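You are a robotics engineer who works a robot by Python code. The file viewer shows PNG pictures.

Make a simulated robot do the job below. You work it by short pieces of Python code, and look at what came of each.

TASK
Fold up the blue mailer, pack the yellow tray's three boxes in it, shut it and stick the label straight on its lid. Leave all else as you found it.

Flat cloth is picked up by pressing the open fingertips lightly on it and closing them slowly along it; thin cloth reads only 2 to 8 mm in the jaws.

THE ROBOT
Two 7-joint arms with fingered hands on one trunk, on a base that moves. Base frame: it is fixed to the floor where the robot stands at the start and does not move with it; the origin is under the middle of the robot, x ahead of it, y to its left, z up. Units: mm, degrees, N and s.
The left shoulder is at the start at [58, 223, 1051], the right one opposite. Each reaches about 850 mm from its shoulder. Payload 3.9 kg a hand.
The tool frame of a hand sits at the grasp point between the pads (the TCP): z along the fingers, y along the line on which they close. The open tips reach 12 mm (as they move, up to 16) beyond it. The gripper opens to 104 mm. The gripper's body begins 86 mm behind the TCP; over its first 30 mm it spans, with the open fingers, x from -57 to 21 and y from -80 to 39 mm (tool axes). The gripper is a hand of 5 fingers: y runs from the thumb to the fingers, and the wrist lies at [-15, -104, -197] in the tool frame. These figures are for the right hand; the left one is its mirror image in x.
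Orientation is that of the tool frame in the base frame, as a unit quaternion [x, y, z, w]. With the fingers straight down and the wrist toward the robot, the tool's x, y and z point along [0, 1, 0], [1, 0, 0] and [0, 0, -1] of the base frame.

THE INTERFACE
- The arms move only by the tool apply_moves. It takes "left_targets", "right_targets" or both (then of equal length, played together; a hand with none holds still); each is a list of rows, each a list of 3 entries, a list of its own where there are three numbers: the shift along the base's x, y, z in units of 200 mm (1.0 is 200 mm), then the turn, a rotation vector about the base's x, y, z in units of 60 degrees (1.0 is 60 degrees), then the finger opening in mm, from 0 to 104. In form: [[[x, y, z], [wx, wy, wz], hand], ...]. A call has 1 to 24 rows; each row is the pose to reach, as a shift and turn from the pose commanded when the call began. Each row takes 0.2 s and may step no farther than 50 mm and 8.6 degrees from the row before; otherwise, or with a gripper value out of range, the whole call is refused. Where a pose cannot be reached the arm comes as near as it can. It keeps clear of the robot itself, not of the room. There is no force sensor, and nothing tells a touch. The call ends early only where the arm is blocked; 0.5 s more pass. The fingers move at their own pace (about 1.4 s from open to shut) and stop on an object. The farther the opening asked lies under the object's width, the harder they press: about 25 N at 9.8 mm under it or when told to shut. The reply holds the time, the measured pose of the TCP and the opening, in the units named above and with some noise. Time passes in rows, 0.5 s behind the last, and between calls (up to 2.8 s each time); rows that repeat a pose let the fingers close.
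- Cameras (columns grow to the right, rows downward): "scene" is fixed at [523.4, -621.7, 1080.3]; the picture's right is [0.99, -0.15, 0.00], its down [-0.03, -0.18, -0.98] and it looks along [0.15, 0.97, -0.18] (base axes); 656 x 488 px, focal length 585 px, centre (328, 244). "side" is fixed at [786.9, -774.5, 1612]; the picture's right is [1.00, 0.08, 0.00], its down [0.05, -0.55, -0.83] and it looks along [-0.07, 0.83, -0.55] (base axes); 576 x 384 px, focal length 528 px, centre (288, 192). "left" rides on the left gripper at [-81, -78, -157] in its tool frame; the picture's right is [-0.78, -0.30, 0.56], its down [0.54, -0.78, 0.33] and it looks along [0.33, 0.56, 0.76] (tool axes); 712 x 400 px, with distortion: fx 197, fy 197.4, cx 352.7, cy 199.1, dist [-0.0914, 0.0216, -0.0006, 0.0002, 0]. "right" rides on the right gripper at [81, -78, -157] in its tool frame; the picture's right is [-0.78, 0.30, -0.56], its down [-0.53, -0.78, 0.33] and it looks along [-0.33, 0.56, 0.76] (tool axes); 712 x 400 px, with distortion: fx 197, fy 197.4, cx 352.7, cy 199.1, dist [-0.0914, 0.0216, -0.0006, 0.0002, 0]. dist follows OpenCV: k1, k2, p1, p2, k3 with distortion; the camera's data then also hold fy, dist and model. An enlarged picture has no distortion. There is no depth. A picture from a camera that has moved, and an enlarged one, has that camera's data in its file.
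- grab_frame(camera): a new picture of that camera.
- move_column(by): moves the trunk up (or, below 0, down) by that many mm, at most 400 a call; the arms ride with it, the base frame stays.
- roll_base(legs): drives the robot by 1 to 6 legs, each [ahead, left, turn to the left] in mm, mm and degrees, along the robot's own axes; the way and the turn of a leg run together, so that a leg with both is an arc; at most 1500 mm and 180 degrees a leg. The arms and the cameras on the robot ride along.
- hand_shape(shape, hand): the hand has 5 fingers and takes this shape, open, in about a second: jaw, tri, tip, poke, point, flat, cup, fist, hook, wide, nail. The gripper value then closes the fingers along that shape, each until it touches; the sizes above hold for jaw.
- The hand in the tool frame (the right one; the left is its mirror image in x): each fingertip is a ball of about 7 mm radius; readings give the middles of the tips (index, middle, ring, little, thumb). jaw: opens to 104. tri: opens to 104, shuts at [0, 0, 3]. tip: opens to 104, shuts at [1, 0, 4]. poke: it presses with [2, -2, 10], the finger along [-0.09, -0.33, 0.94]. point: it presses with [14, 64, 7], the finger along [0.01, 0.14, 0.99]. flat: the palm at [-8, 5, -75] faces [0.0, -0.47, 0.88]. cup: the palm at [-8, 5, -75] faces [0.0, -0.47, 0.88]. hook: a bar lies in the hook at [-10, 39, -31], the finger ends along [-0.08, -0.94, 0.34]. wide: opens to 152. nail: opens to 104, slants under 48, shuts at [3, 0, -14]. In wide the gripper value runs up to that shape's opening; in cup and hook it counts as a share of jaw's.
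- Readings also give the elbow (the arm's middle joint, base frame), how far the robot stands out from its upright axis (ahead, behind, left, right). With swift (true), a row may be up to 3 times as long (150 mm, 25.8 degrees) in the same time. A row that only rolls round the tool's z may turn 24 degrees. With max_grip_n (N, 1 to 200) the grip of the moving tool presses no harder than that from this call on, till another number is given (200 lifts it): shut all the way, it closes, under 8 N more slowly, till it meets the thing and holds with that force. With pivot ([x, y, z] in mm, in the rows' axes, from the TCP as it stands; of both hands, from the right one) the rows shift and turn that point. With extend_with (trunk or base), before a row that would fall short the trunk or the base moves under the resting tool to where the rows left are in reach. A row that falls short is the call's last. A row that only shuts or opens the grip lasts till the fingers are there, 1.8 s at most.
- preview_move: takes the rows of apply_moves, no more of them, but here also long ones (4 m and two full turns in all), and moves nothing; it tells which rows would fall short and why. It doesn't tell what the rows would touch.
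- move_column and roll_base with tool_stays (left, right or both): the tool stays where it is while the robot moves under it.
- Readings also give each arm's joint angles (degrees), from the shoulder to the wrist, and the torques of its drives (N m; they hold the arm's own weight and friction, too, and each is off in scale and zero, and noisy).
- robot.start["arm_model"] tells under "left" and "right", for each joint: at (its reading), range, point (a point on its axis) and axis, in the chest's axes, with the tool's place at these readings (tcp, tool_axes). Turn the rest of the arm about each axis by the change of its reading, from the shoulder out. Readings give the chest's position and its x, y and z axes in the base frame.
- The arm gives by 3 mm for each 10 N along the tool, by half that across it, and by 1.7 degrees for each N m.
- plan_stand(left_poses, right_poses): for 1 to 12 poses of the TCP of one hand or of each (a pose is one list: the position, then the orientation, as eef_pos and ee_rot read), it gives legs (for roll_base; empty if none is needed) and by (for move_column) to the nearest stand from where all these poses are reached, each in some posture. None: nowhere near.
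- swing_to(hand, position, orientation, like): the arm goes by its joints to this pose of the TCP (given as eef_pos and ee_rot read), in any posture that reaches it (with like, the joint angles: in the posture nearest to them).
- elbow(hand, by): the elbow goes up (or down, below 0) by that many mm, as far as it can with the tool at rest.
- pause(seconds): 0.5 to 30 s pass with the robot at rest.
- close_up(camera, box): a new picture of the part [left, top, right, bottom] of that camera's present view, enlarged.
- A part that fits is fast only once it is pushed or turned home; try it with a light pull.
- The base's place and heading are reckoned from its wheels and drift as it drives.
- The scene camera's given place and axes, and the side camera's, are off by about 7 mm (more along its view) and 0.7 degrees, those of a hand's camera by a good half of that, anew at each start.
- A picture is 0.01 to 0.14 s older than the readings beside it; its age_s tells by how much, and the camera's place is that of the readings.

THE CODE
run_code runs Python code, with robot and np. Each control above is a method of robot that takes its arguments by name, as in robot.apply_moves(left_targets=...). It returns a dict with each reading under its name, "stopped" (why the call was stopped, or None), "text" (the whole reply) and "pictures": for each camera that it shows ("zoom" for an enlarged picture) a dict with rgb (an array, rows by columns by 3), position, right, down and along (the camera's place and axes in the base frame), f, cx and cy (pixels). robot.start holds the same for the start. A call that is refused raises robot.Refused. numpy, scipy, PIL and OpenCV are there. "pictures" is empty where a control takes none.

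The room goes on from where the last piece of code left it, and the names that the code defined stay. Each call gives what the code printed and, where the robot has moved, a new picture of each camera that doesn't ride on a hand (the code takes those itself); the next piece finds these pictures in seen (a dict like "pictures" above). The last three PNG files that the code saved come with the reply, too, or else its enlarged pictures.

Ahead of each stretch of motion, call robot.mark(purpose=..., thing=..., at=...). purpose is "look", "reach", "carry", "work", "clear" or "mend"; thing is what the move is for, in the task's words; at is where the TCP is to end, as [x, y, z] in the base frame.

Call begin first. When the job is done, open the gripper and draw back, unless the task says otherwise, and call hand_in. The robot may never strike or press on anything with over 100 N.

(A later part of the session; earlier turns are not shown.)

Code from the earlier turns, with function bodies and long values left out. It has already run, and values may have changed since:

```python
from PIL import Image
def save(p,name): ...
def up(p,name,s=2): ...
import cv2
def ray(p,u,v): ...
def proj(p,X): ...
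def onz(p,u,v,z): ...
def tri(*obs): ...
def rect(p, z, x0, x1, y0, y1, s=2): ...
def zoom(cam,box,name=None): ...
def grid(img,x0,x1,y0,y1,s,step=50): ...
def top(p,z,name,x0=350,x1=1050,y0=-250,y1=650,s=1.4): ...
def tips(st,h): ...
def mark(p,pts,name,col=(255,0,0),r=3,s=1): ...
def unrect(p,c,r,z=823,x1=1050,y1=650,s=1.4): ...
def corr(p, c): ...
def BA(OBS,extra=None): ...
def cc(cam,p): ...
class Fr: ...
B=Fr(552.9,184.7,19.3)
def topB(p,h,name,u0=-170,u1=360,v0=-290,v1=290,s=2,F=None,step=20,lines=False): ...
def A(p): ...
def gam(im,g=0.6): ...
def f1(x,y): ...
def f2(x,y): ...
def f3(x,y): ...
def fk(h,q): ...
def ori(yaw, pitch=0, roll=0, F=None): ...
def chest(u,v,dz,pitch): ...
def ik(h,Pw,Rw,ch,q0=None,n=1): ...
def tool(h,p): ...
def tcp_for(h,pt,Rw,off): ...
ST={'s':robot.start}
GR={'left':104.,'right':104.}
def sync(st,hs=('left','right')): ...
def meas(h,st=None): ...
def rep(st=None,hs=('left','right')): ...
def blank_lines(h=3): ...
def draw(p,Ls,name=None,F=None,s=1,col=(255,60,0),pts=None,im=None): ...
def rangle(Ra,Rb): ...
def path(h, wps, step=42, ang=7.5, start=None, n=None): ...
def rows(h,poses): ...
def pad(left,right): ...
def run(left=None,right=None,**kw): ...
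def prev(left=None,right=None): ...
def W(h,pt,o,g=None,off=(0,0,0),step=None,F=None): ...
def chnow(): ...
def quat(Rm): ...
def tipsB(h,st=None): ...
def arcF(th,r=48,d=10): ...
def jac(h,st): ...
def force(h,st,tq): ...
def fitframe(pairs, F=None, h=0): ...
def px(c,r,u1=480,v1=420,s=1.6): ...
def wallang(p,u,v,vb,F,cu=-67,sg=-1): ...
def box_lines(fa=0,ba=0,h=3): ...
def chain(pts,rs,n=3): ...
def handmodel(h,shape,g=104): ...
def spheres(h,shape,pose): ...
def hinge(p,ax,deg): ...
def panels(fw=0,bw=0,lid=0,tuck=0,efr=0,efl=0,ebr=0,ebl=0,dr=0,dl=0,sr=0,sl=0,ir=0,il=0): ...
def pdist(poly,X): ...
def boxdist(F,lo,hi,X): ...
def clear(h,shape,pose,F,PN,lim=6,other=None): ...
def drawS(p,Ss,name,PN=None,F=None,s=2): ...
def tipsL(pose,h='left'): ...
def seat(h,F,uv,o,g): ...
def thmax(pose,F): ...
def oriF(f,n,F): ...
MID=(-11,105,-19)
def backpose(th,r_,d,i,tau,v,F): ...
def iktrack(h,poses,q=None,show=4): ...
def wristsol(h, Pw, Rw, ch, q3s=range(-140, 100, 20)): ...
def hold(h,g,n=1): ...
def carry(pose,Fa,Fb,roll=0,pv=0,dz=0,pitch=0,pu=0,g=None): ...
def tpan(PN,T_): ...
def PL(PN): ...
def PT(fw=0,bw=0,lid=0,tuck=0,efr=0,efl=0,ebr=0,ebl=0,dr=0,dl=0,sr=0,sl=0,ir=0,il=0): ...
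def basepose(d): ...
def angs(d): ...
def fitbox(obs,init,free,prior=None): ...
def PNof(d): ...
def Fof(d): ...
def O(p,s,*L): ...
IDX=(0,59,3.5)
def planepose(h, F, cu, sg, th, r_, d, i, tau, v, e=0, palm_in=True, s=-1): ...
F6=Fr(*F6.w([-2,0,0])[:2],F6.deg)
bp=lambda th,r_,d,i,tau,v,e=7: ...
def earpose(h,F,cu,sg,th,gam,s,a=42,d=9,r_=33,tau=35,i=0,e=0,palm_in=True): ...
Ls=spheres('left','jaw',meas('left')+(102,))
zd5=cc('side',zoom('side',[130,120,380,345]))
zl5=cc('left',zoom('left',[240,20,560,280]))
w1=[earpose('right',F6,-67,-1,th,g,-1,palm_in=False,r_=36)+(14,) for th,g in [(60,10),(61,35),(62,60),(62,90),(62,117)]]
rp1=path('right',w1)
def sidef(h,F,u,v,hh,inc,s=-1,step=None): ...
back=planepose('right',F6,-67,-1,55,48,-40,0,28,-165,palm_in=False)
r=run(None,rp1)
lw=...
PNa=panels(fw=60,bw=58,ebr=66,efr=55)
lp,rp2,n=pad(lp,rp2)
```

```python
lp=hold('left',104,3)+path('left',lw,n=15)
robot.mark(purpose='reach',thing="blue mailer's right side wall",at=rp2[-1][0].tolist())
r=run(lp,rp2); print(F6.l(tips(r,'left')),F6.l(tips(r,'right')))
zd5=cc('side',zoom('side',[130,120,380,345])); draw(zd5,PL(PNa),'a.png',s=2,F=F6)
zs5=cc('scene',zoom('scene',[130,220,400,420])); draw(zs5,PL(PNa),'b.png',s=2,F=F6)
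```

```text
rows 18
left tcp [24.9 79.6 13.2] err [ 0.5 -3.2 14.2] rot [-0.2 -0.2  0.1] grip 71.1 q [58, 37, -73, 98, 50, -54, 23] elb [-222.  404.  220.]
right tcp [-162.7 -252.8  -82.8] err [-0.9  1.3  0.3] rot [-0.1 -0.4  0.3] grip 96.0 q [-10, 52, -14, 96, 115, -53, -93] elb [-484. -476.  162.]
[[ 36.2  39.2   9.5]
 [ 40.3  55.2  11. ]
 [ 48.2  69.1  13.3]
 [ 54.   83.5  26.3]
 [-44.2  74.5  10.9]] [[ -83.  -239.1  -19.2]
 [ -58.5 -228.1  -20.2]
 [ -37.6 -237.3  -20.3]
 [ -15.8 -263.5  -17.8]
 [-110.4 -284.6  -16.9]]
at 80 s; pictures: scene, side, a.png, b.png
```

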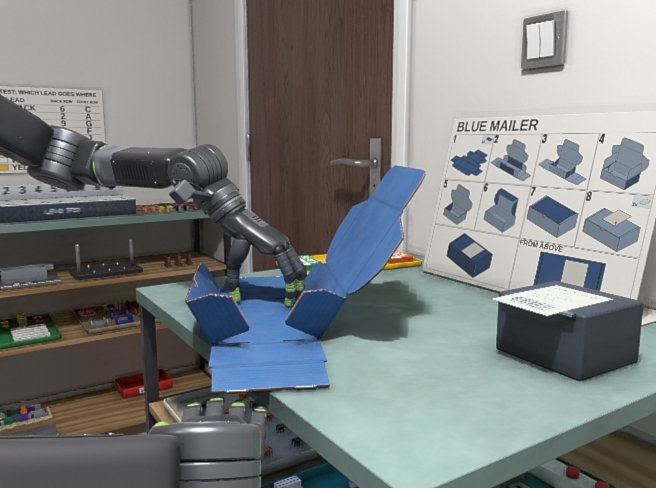

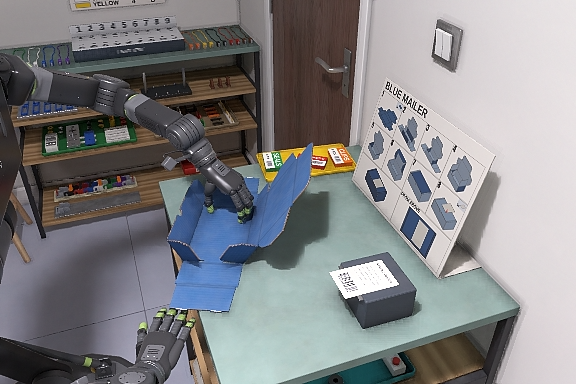

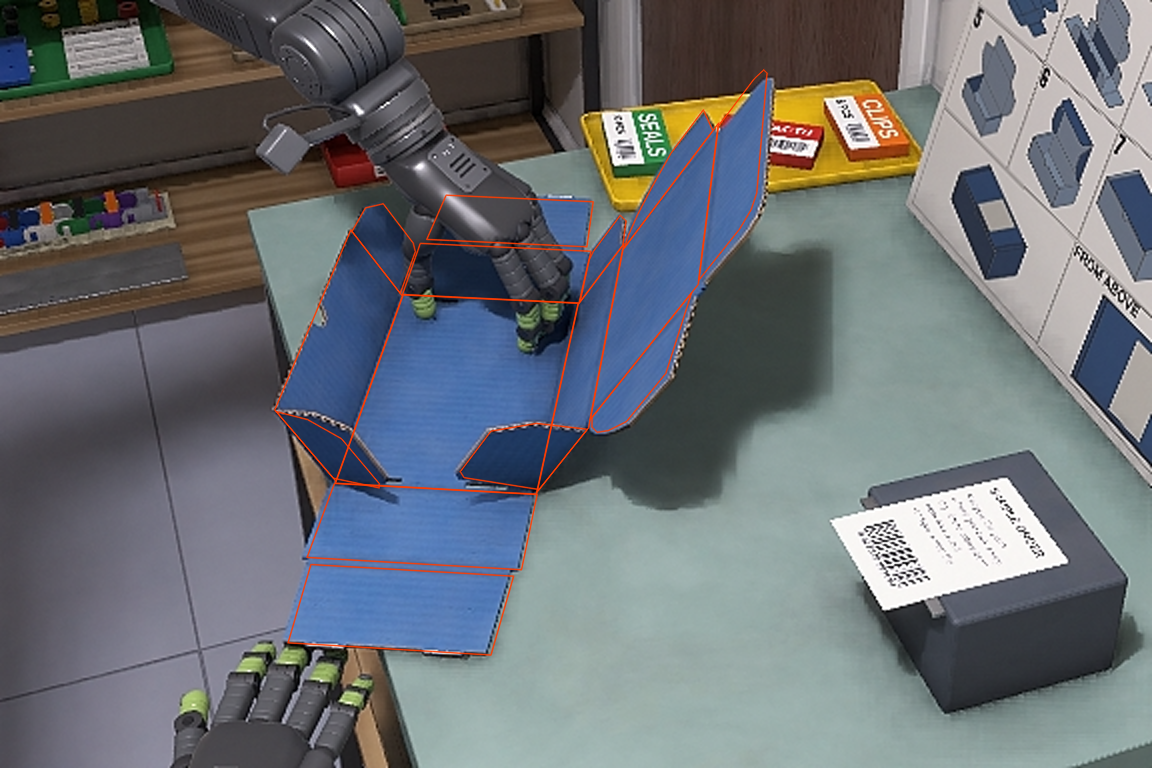

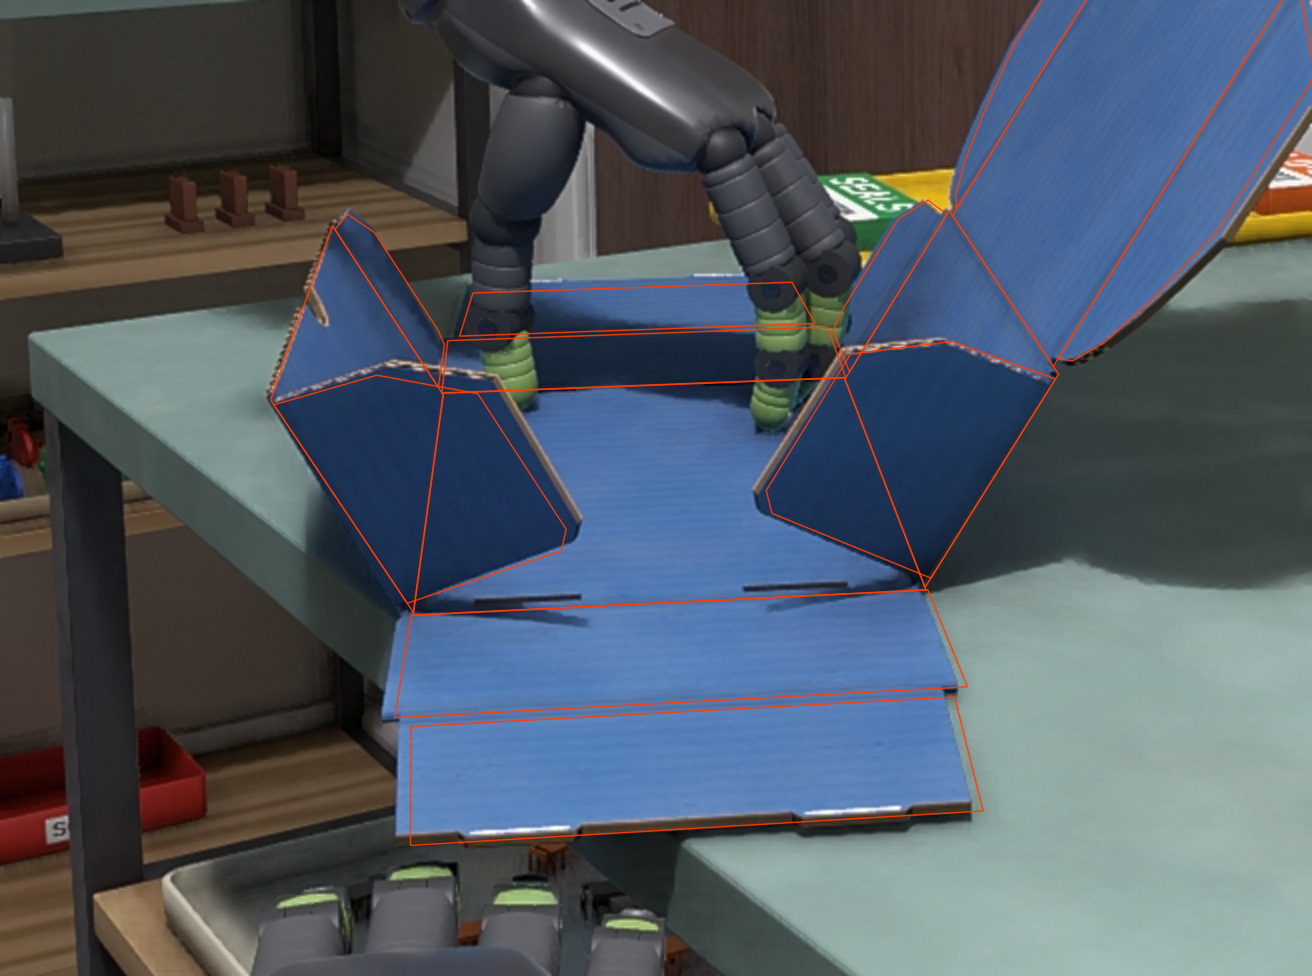

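```python
F6=Fr(*F6.w([-1.2,0,0])[:2],F6.deg-0.4)
def sarc(al,rho,d=9,s=-1):
    a=np.radians(al); return s*(107.5+rho*np.cos(a)+d*np.sin(a)),1.5+rho*np.sin(a)-d*np.cos(a)
w=[sidef('right',F6,u,*sarc(al,rho,d),inc,step=st) for al,rho,d,u,inc,st in[(8,119,14,-55,15,14),(20,108,11,-45,15,14),(33,85,9,-32,15,16),(47,62,9,-22,16,16),(65,56,9,-15,18,12),(80,55,9,-12,20,10),(92,55,9,-12,20,8)]]
rp=path('right',w); Ls=spheres('left','jaw',meas('left')+(72,))
for al,ps in zip((8,20,33,47,65,80,92),w): print(al,clear('right','flat',ps,F6,panels(fw=60,bw=58,ebr=max(70,al),efr=max(65,al),sr=al),lim=3,other=Ls))
robot.mark(purpose='work',thing="blue mailer's right side wall",at=rp[-1][0].tolist())
prev(None,rp); r=run(None,rp); print(F6.l(tips(r,'right')))
PNa=panels(fw=60,bw=58,ebr=90,efr=90,sr=90)
zd5=cc('side',zoom('side',[130,120,380,345])); draw(zd5,PL(PNa),'a.png',s=2,F=F6)
zl5=cc('left',zoom('left',[300,0,712,260])); draw(zl5,PL(PNa),'b.png',s=2,F=F6)
```

```text
8 ['middle-inr:1', 'ring-inr:2']
20 ['middle-inr:2', 'ring-inr:3']
33 ['middle-inr:-0', 'ring-inr:3']
47 ['middle-outr:0']
65 ['middle-outr:0']
80 ['middle-outr:0']
92 ['middle-outr:0']
rows 13 every row is in reach
right fingertips at the last pose, as now bent (base frame): [[514.0, 84.0, 879.0], [537.0, 95.0, 878.0], [558.0, 86.0, 879.0], [580.0, 60.0, 883.0], [486.0, 40.0, 887.0]]
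rows 13
right tcp [ -86.5 -165.7    4.3] err [-1.1 -2.1  0.7] rot [-0.  -0.3  0. ] grip 96.0 q [15, 50, -30, 107, 93, -50, -55] elb [-393. -470.  162.]
[[ -36.6 -126.6   60.9]
 [ -11.  -116.5   57.7]
 [   8.8 -125.2   59.6]
 [  30.5 -151.1   64.3]
 [ -64.2 -171.5   67.3]]
at 83 s; pictures: scene, side, a.png, b.png
```

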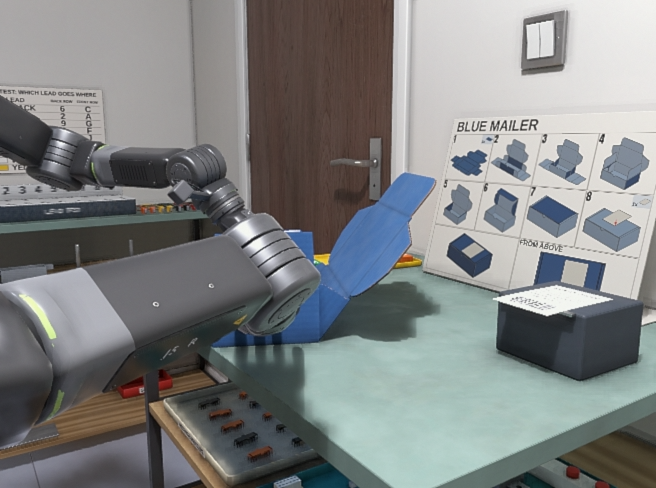

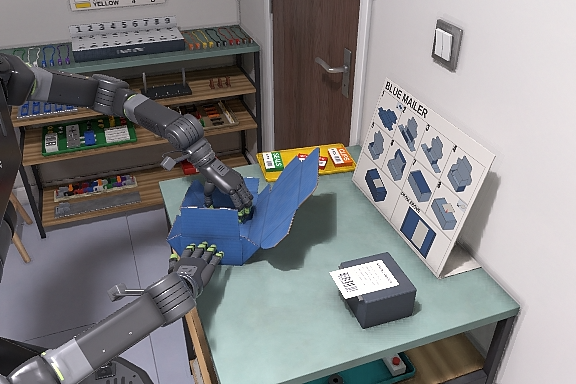

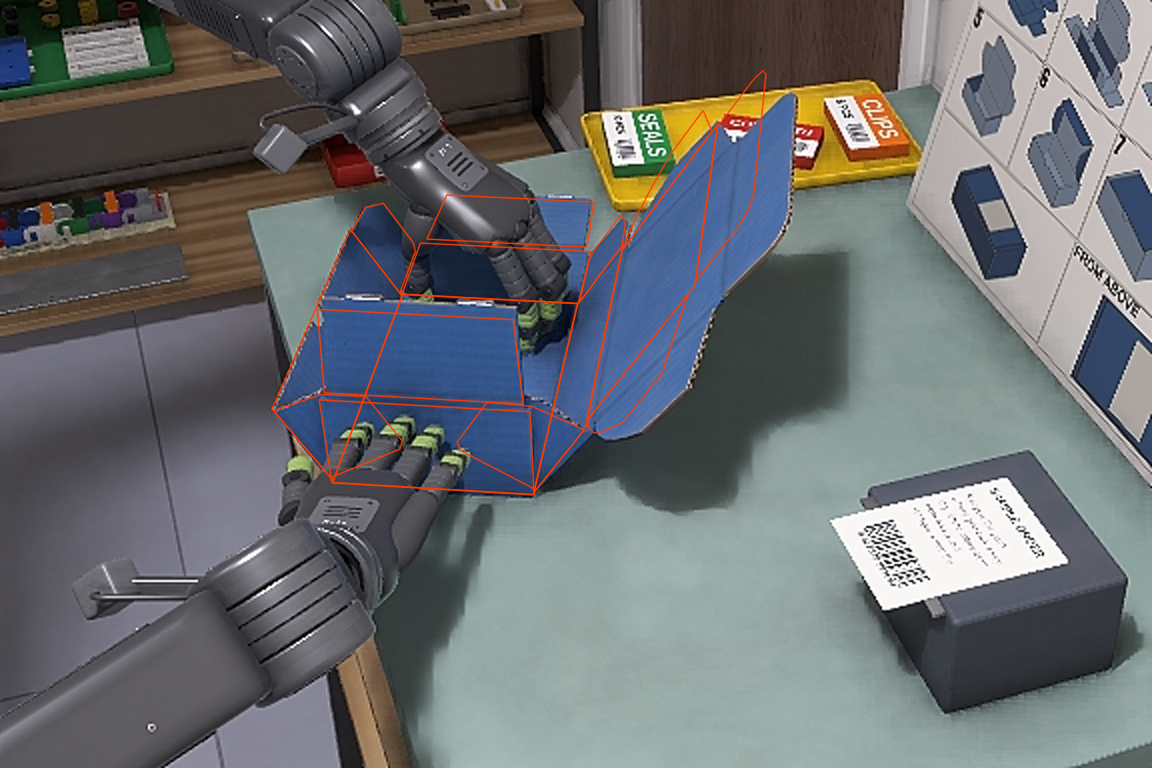

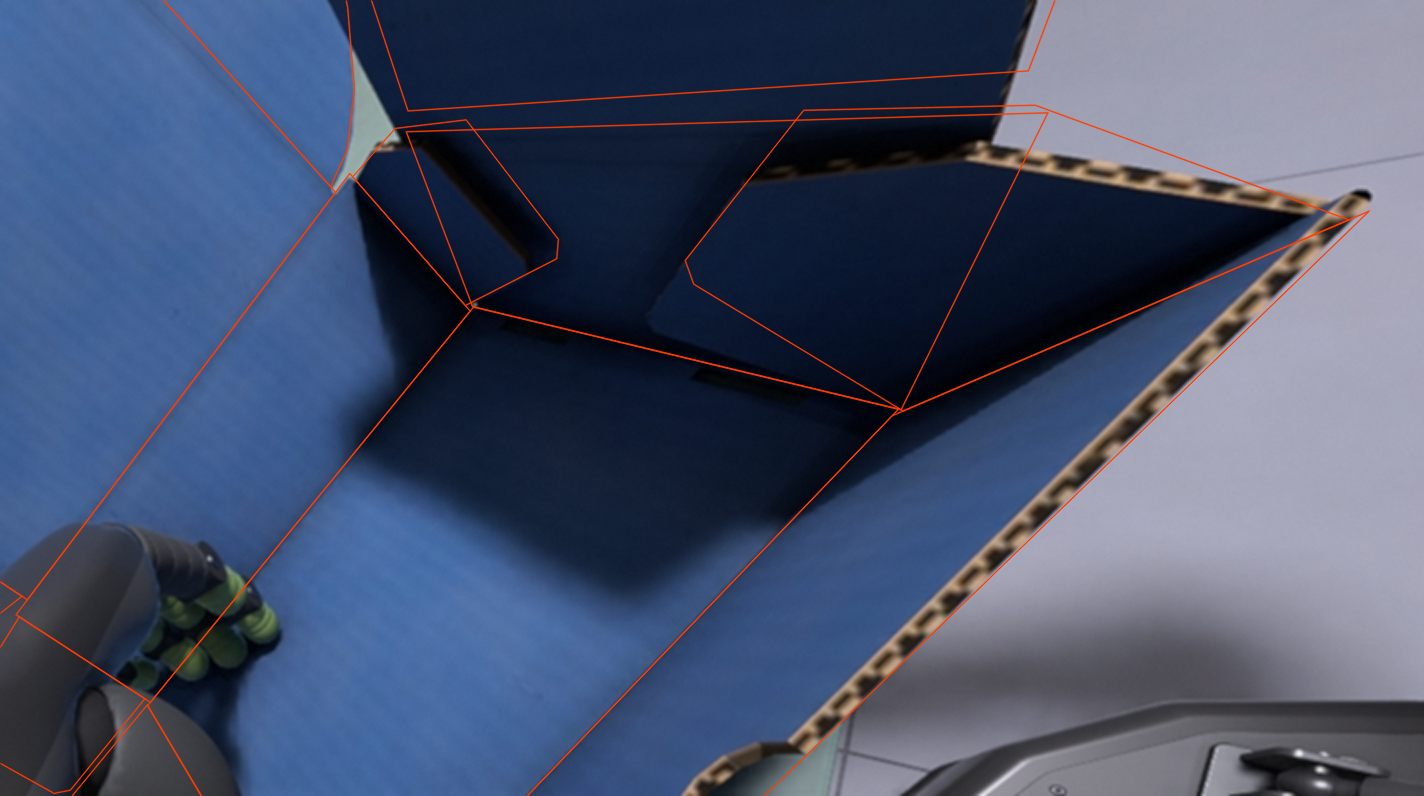

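```python
w=[sidef('right',F6,-8,v,hh,inc,step=st) for v,hh,inc,st in[(-121,88,21,16),(-112,118,22,16),(-97,119,23,12),(-84,111,25,10),(-68,97,27,9),(-61,87,28,7)]]
rp=path('right',w)
print(clear('right','flat',rp[-1],F6,panels(fw=60,bw=55,ebr=88,efr=88,sr=86,ir=90),lim=5,other=Ls))
prev(None,rp); r=run(None,rp); print(F6.l(tips(r,'right')))
PNa=panels(fw=60,bw=53,ebr=88,efr=88,sr=86,ir=90)
zd5=cc('side',zoom('side',[130,120,380,345])); draw(zd5,PL(PNa),'a.png',s=2,F=F6)
zl5=cc('left',zoom('left',[300,0,712,260])); Image.fromarray(gam(cv2.resize(A(zl5),None,fx=2,fy=2,interpolation=cv2.INTER_CUBIC))).save('b.png')
```

```text
['index-inr:3', 'middle-inr:-1', 'ring-inr:4']
rows 11 every row is in reach
right fingertips at the last pose, as now bent (base frame): [[519.0, 138.0, 911.0], [543.0, 149.0, 907.0], [563.0, 140.0, 911.0], [584.0, 115.0, 918.0], [490.0, 95.0, 925.0]]
rows 11
right tcp [ -67.5 -120.5   47.5] err [-1.7  0.1  0.3] rot [ 0.6 -0.6  0.3] grip 96.0 q [30, 45, -38, 111, 78, -59, -33] elb [-333. -448.  167.]
[[ -34.2  -71.1   93.1]
 [ -10.4  -58.7   94.1]
 [  11.2  -69.7   91.7]
 [  33.   -94.8   99.7]
 [ -61.7 -115.   105.1]]
at 86 s; pictures: scene, side, a.png, b.png
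```

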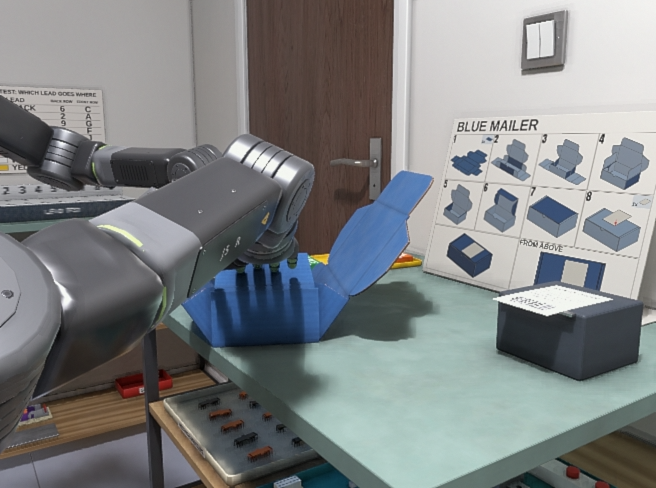

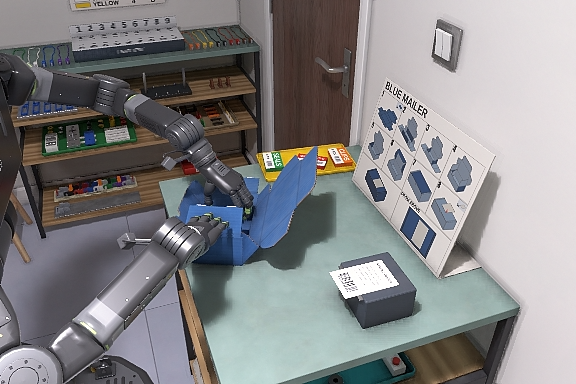

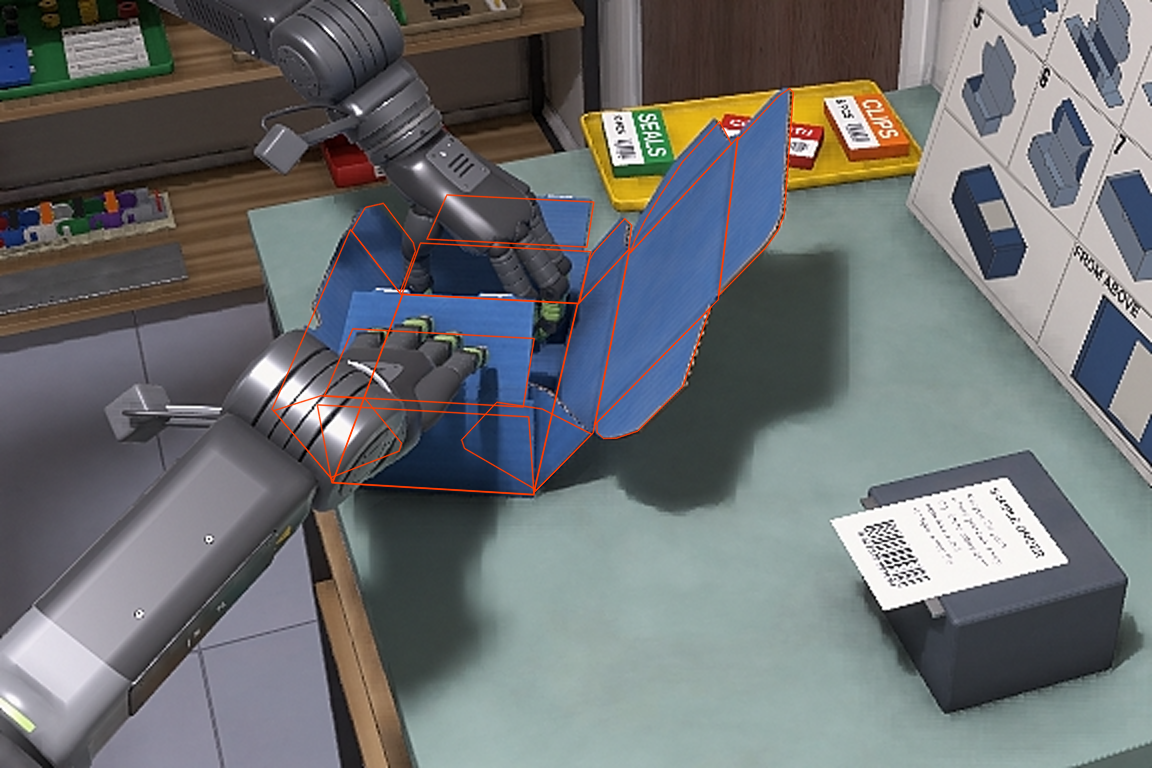

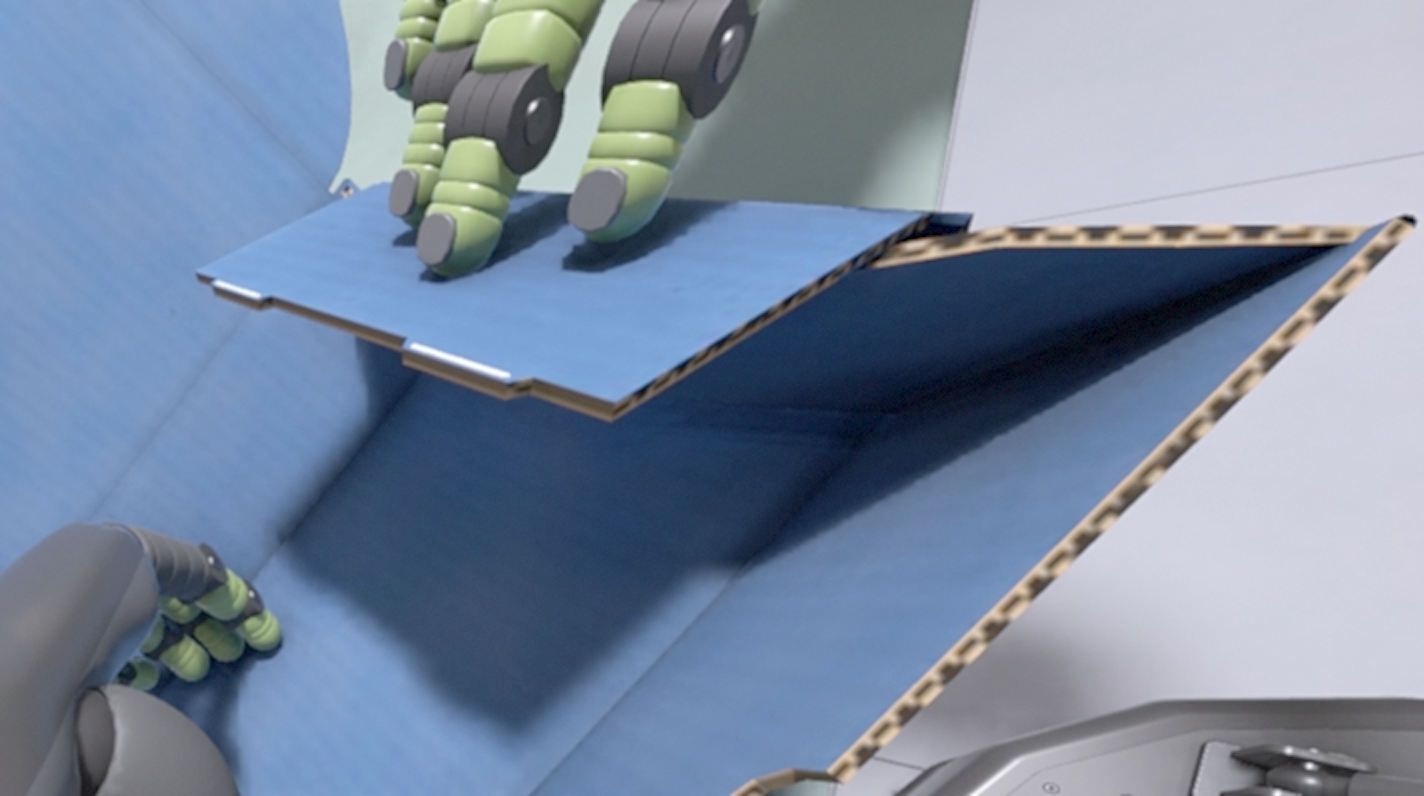

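```python
d7=dict(u=float(B.l(F6.o)[0]),v=float(B.l(F6.o)[1]),yaw=F6.deg-B.deg,fw=60,bw=53,sr=100,ir=65,efr=120,ebr=120)
obs=O(zd5,2,(352,292,'inr',(-61,-249.5,0)),(534,299,'inr',(61,-249.5,0)),(790,90,'tuck',(322,87)),(687,383,'dustr',(237,-156)))
obs+=O(zl5,2,(612,405,'inr',(-61,-249.5,0)),(195,273,'inr',(61,-249.5,0)),(972,215,'outr',(-68,-177.5,0)),(1408,218,'front',(-134.5,-105.5,1.5)),(1003,235,'efr',(-130,-142,1.5)))
d7=fitbox(obs,d7,['fw','bw','sr','ir','efr'])
draw(zl5,PL(PNof(d7)),'b.png',s=2,F=B); print(ST['s']['right_fingertips'],ST['s']['right_joint torques'])
```

```text
{'fw': 56.8, 'bw': 52.1, 'sr': 102.4, 'ir': 55.6, 'efr': 121.8} res [1.6 1.1 0.8 3.1 1.6 1.2 3.3 0.5 0.3]
[[12.9, 97.1, -25.4], [-11.0, 109.3, -23.6], [-32.5, 97.9, -23.5], [-54.2, 75.0, -36.6], [40.5, 57.0, -46.7]] [10.29, 5.02, 5.15, 2.84, 0.2, 0.34, 0.02]
at 86 s; pictures: b.png
```

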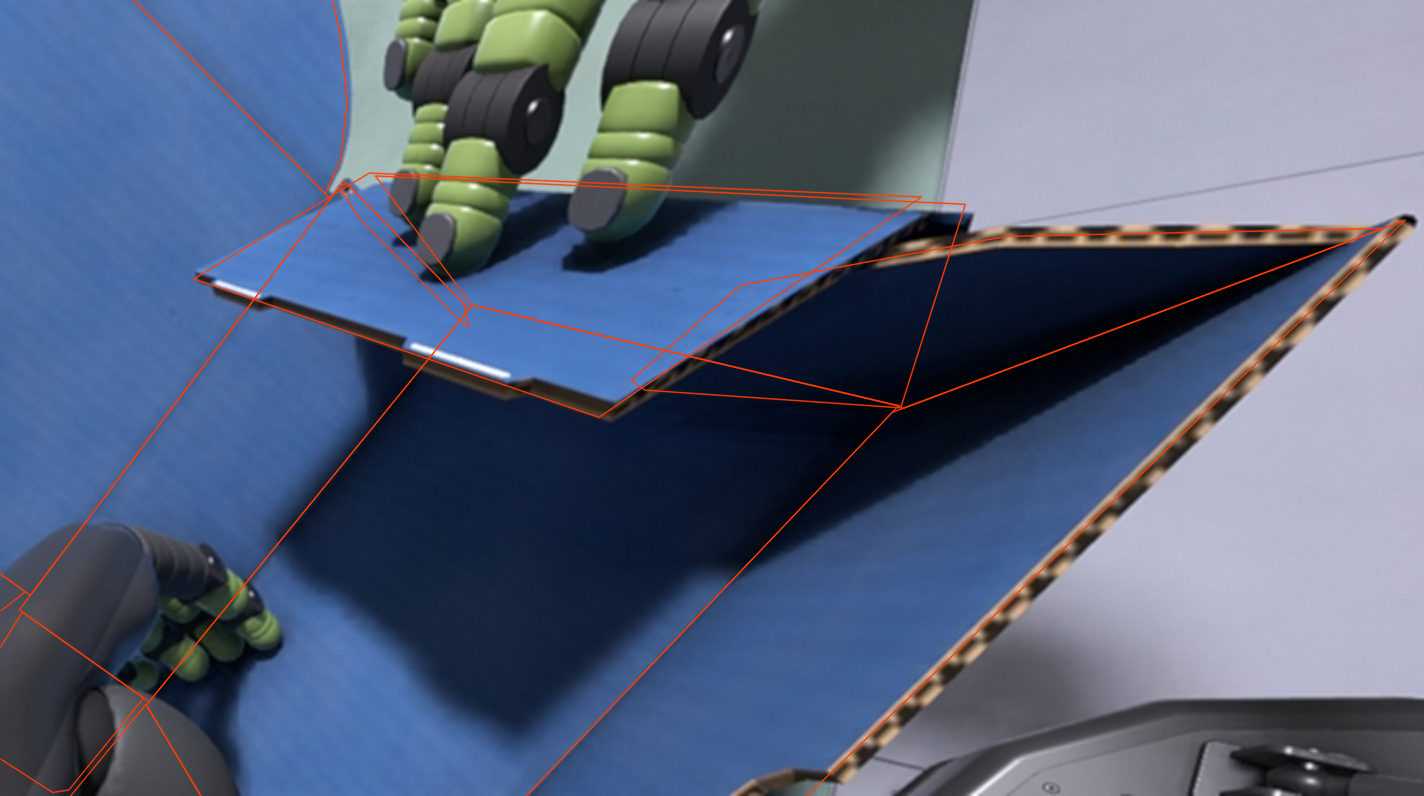

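```python
w=[sidef('right',F6,u,v,hh,inc,step=st) for u,v,hh,inc,st in[(-8,-88,118,27,14),(-8,-135,132,26,16),(-12,-160,165,28,22),(-30,-130,205,34,35)]]
rp=path('right',w)
lw=[W('left',(-3,66,45),(-20,0,0),72,F=F6,step=24),W('left',(-5,130,95),(-35,12,0),90,F=F6),W('left',(-5,215,120),(-50,28,-15),104,F=F6)]
lp=hold('left',72,len(rp)-3)+path('left',lw)
robot.mark(purpose='clear',thing="blue mailer's right side wall",at=rp[-1][0].tolist())
prev(lp,rp); r=run(lp,rp)
PNa=panels(fw=57,bw=52,ebr=70,efr=70,sr=48,ir=25)
zd5=cc('side',zoom('side',[130,120,380,345])); draw(zd5,PL(PNa),'a.png',s=2,F=F6)
zs5=cc('scene',zoom('scene',[130,200,400,400])); draw(zs5,PL(PNa),'b.png',s=2,F=F6)
zl5=cc('left',robot.grab_frame(camera='left')['pictures']['left']); draw(zl5,PL(PNa),'c.png',s=2,F=F6)
```

```text
rows 15 every row is in reach
left fingertips at the last pose, as now bent (base frame): [[569.0, 394.0, 956.0], [585.0, 402.0, 954.0], [596.0, 414.0, 952.0], [605.0, 430.0, 959.0], [517.0, 449.0, 917.0]]
right fingertips at the last pose, as now bent (base frame): [[496.0, 69.0, 1030.0], [519.0, 82.0, 1030.0], [540.0, 71.0, 1029.0], [562.0, 47.0, 1039.0], [468.0, 28.0, 1048.0]]
rows 15
left tcp [ 71.8 228.  120.5] err [-1.4  0.   0.5] rot [ 0.   0.7 -0.2] grip 97.7 q [57, 46, -50, 63, 127, -70, -63] elb [-248.  446.  243.]
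right tcp [-110.9 -180.7  178.4] err [0.1 0.9 2.6] rot [-0.3 -0.  -0. ] grip 96.0 q [41, 59, -29, 125, 92, -75, -20] elb [-335. -498.  242.]
at 92 s; pictures: scene, side, a.png, b.png, c.png
```

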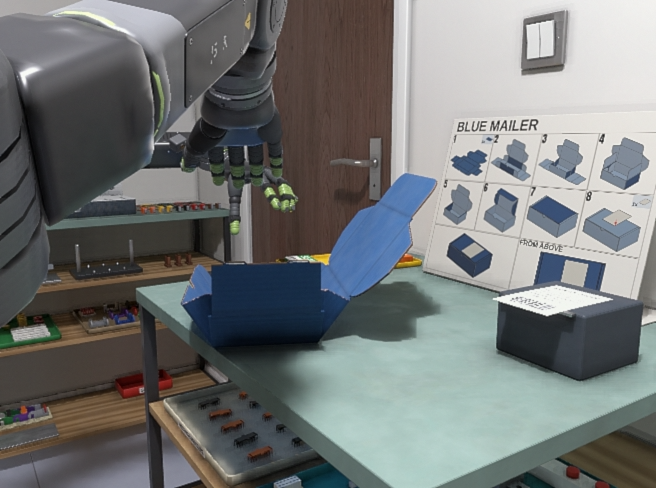

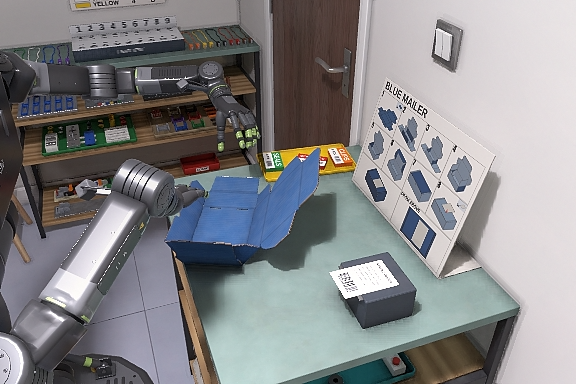

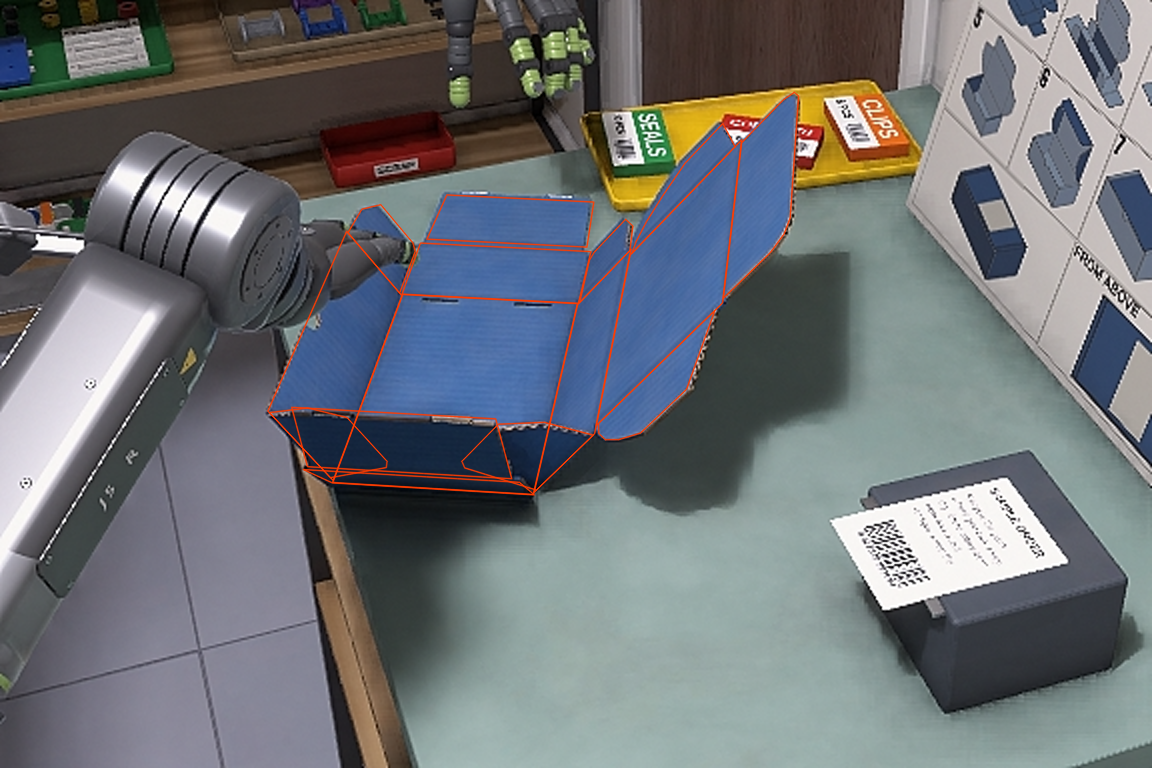

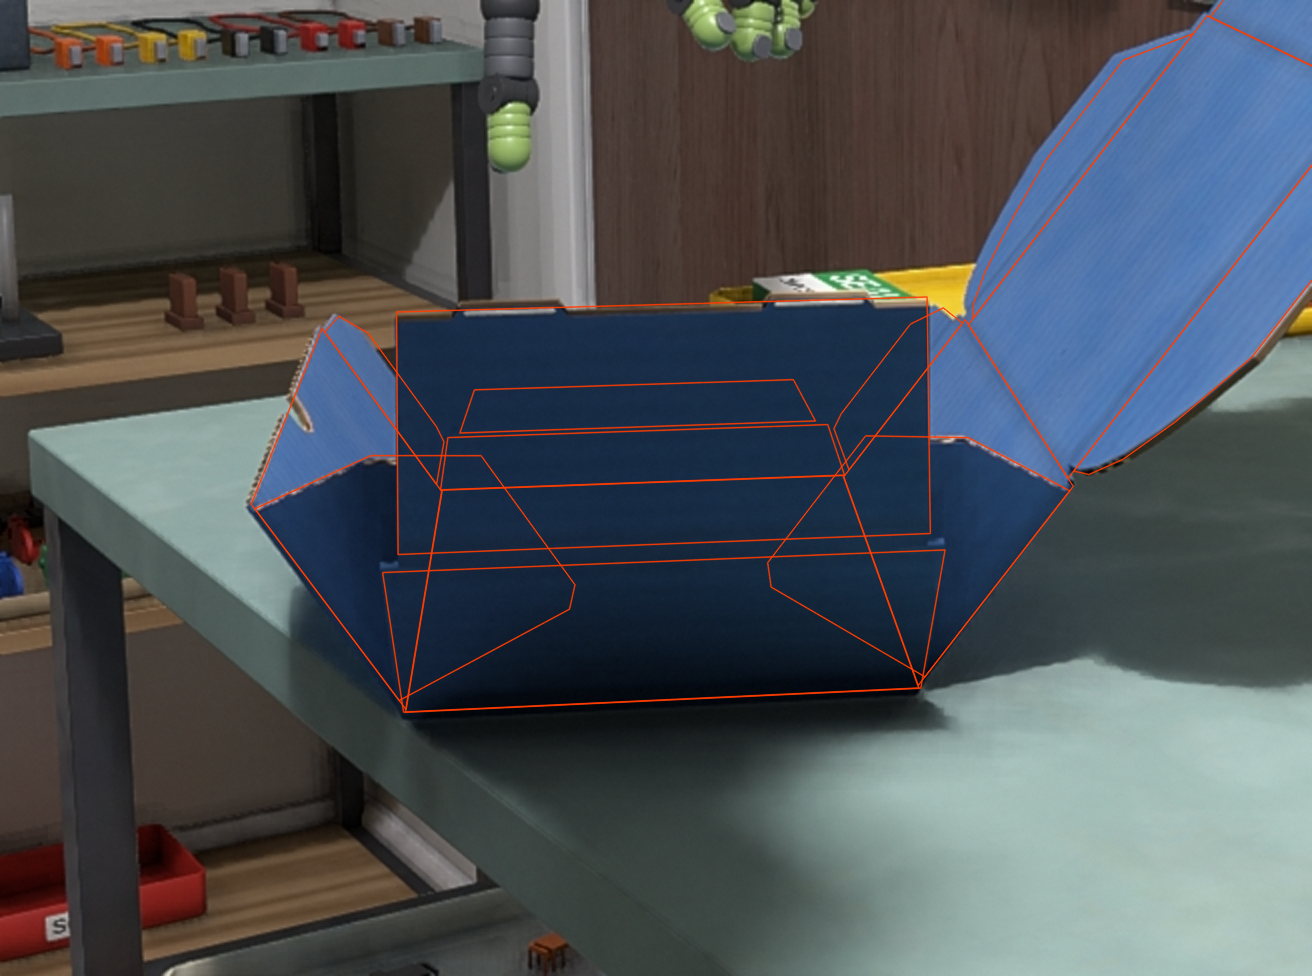

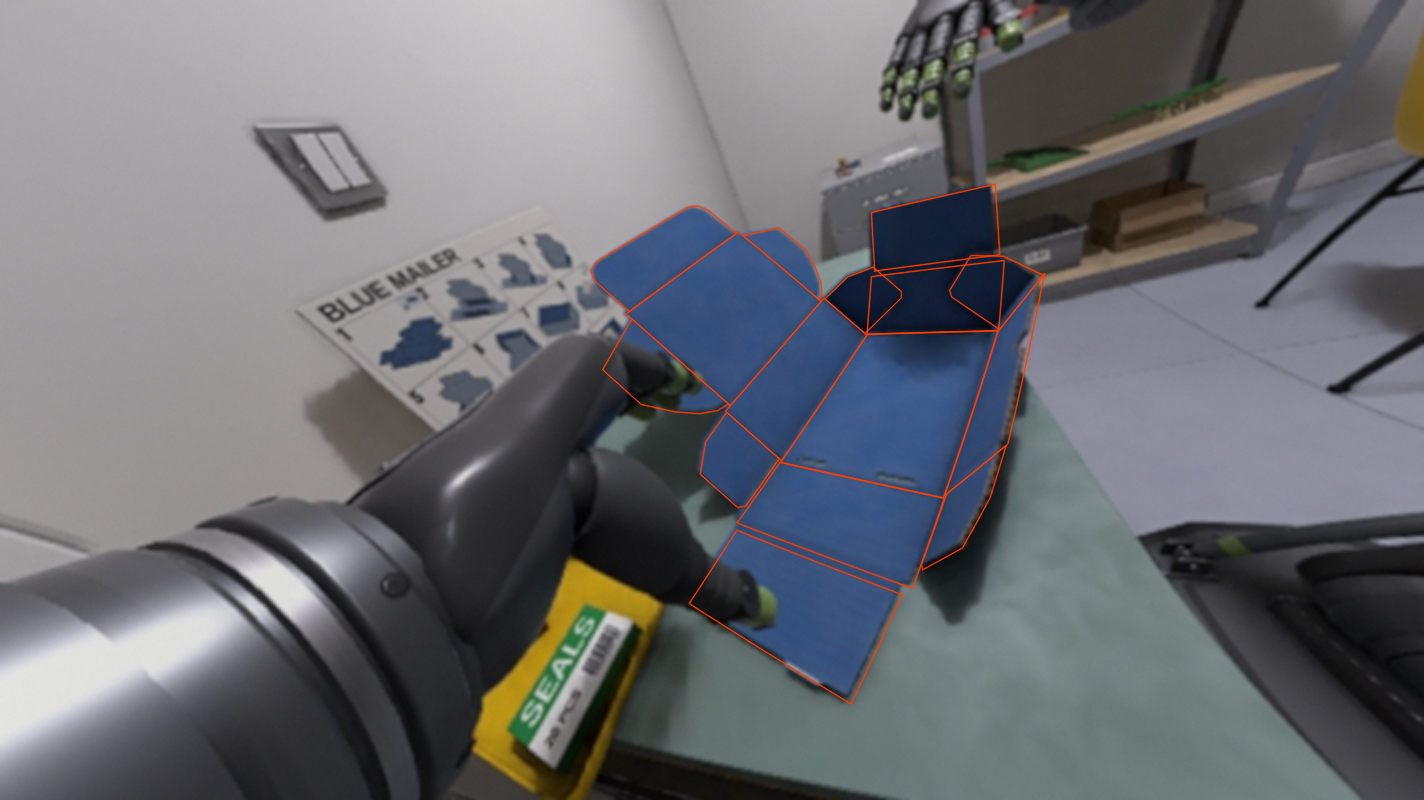

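```python
robot.mark(purpose='reach',thing="blue mailer's floor and long walls",at=F6.w([-9,-35,14]).tolist())
r=robot.hand_shape(shape='jaw',hand='right'); ST['s']=r
r=robot.hand_shape(shape='wide',hand='left'); ST['s']=r; GR['left']=152.; GR['right']=104.
rep(); print(r['left_fingertips'],r['right_fingertips'])
zw1=cc('side',zoom('side',[190,50,300,170])); zw2=cc('scene',zoom('scene',[180,90,340,250])); zw3=cc('left',zoom('left',[250,140,450,360]))
def toolgrid(p,h,name,x=0):
    P_,R_=meas(h); im=cv2.resize(A(p),None,fx=2,fy=2,interpolation=cv2.INTER_CUBIC)
    for y in range(-100,101,20):
        for z in range(-120,21,20):
            q=(proj(p,P_+R_@[x,y,z])+0.5)*2; cv2.circle(im,(int(q[0]),int(q[1])),2,(255,0,0),-1)
            if y%40==0 and z%40==0: cv2.putText(im,f'{y},{z}',(int(q[0])+3,int(q[1])),0,0.4,(255,255,0),1)
    Image.fromarray(im).save(name)
toolgrid(zw1,'left','a.png',-3); toolgrid(zw2,'left','b.png',-3)
zw4=cc('right',robot.grab_frame(camera='right')['pictures']['right']); up(zw4,'c.png')
```

```text
left tcp [ 71.9 228.2 120.3] err [-1.4  0.2  0.3] rot [ 0.   0.7 -0.2] grip 149.7 q [57, 46, -50, 63, 127, -70, -63] elb [-248.  446.  243.]
right tcp [-110.6 -180.8  178.3] err [0.4 0.8 2.5] rot [-0.3 -0.  -0. ] grip 96.2 q [41, 59, -29, 125, 92, -75, -20] elb [-335. -498.  242.]
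[[-5.9, 81.8, -12.9], [10.6, 82.5, -13.2], [27.0, 81.8, -15.7], [44.7, 75.8, -34.9], [-2.3, -82.9, -14.3]] [[6.2, 58.0, 1.8], [-11.6, 59.4, 3.6], [-27.4, 59.1, 0.5], [-42.8, 57.5, -18.3], [-0.8, -59.5, 2.1]]
at 96 s; pictures: scene, side, a.png, b.png, c.png
```

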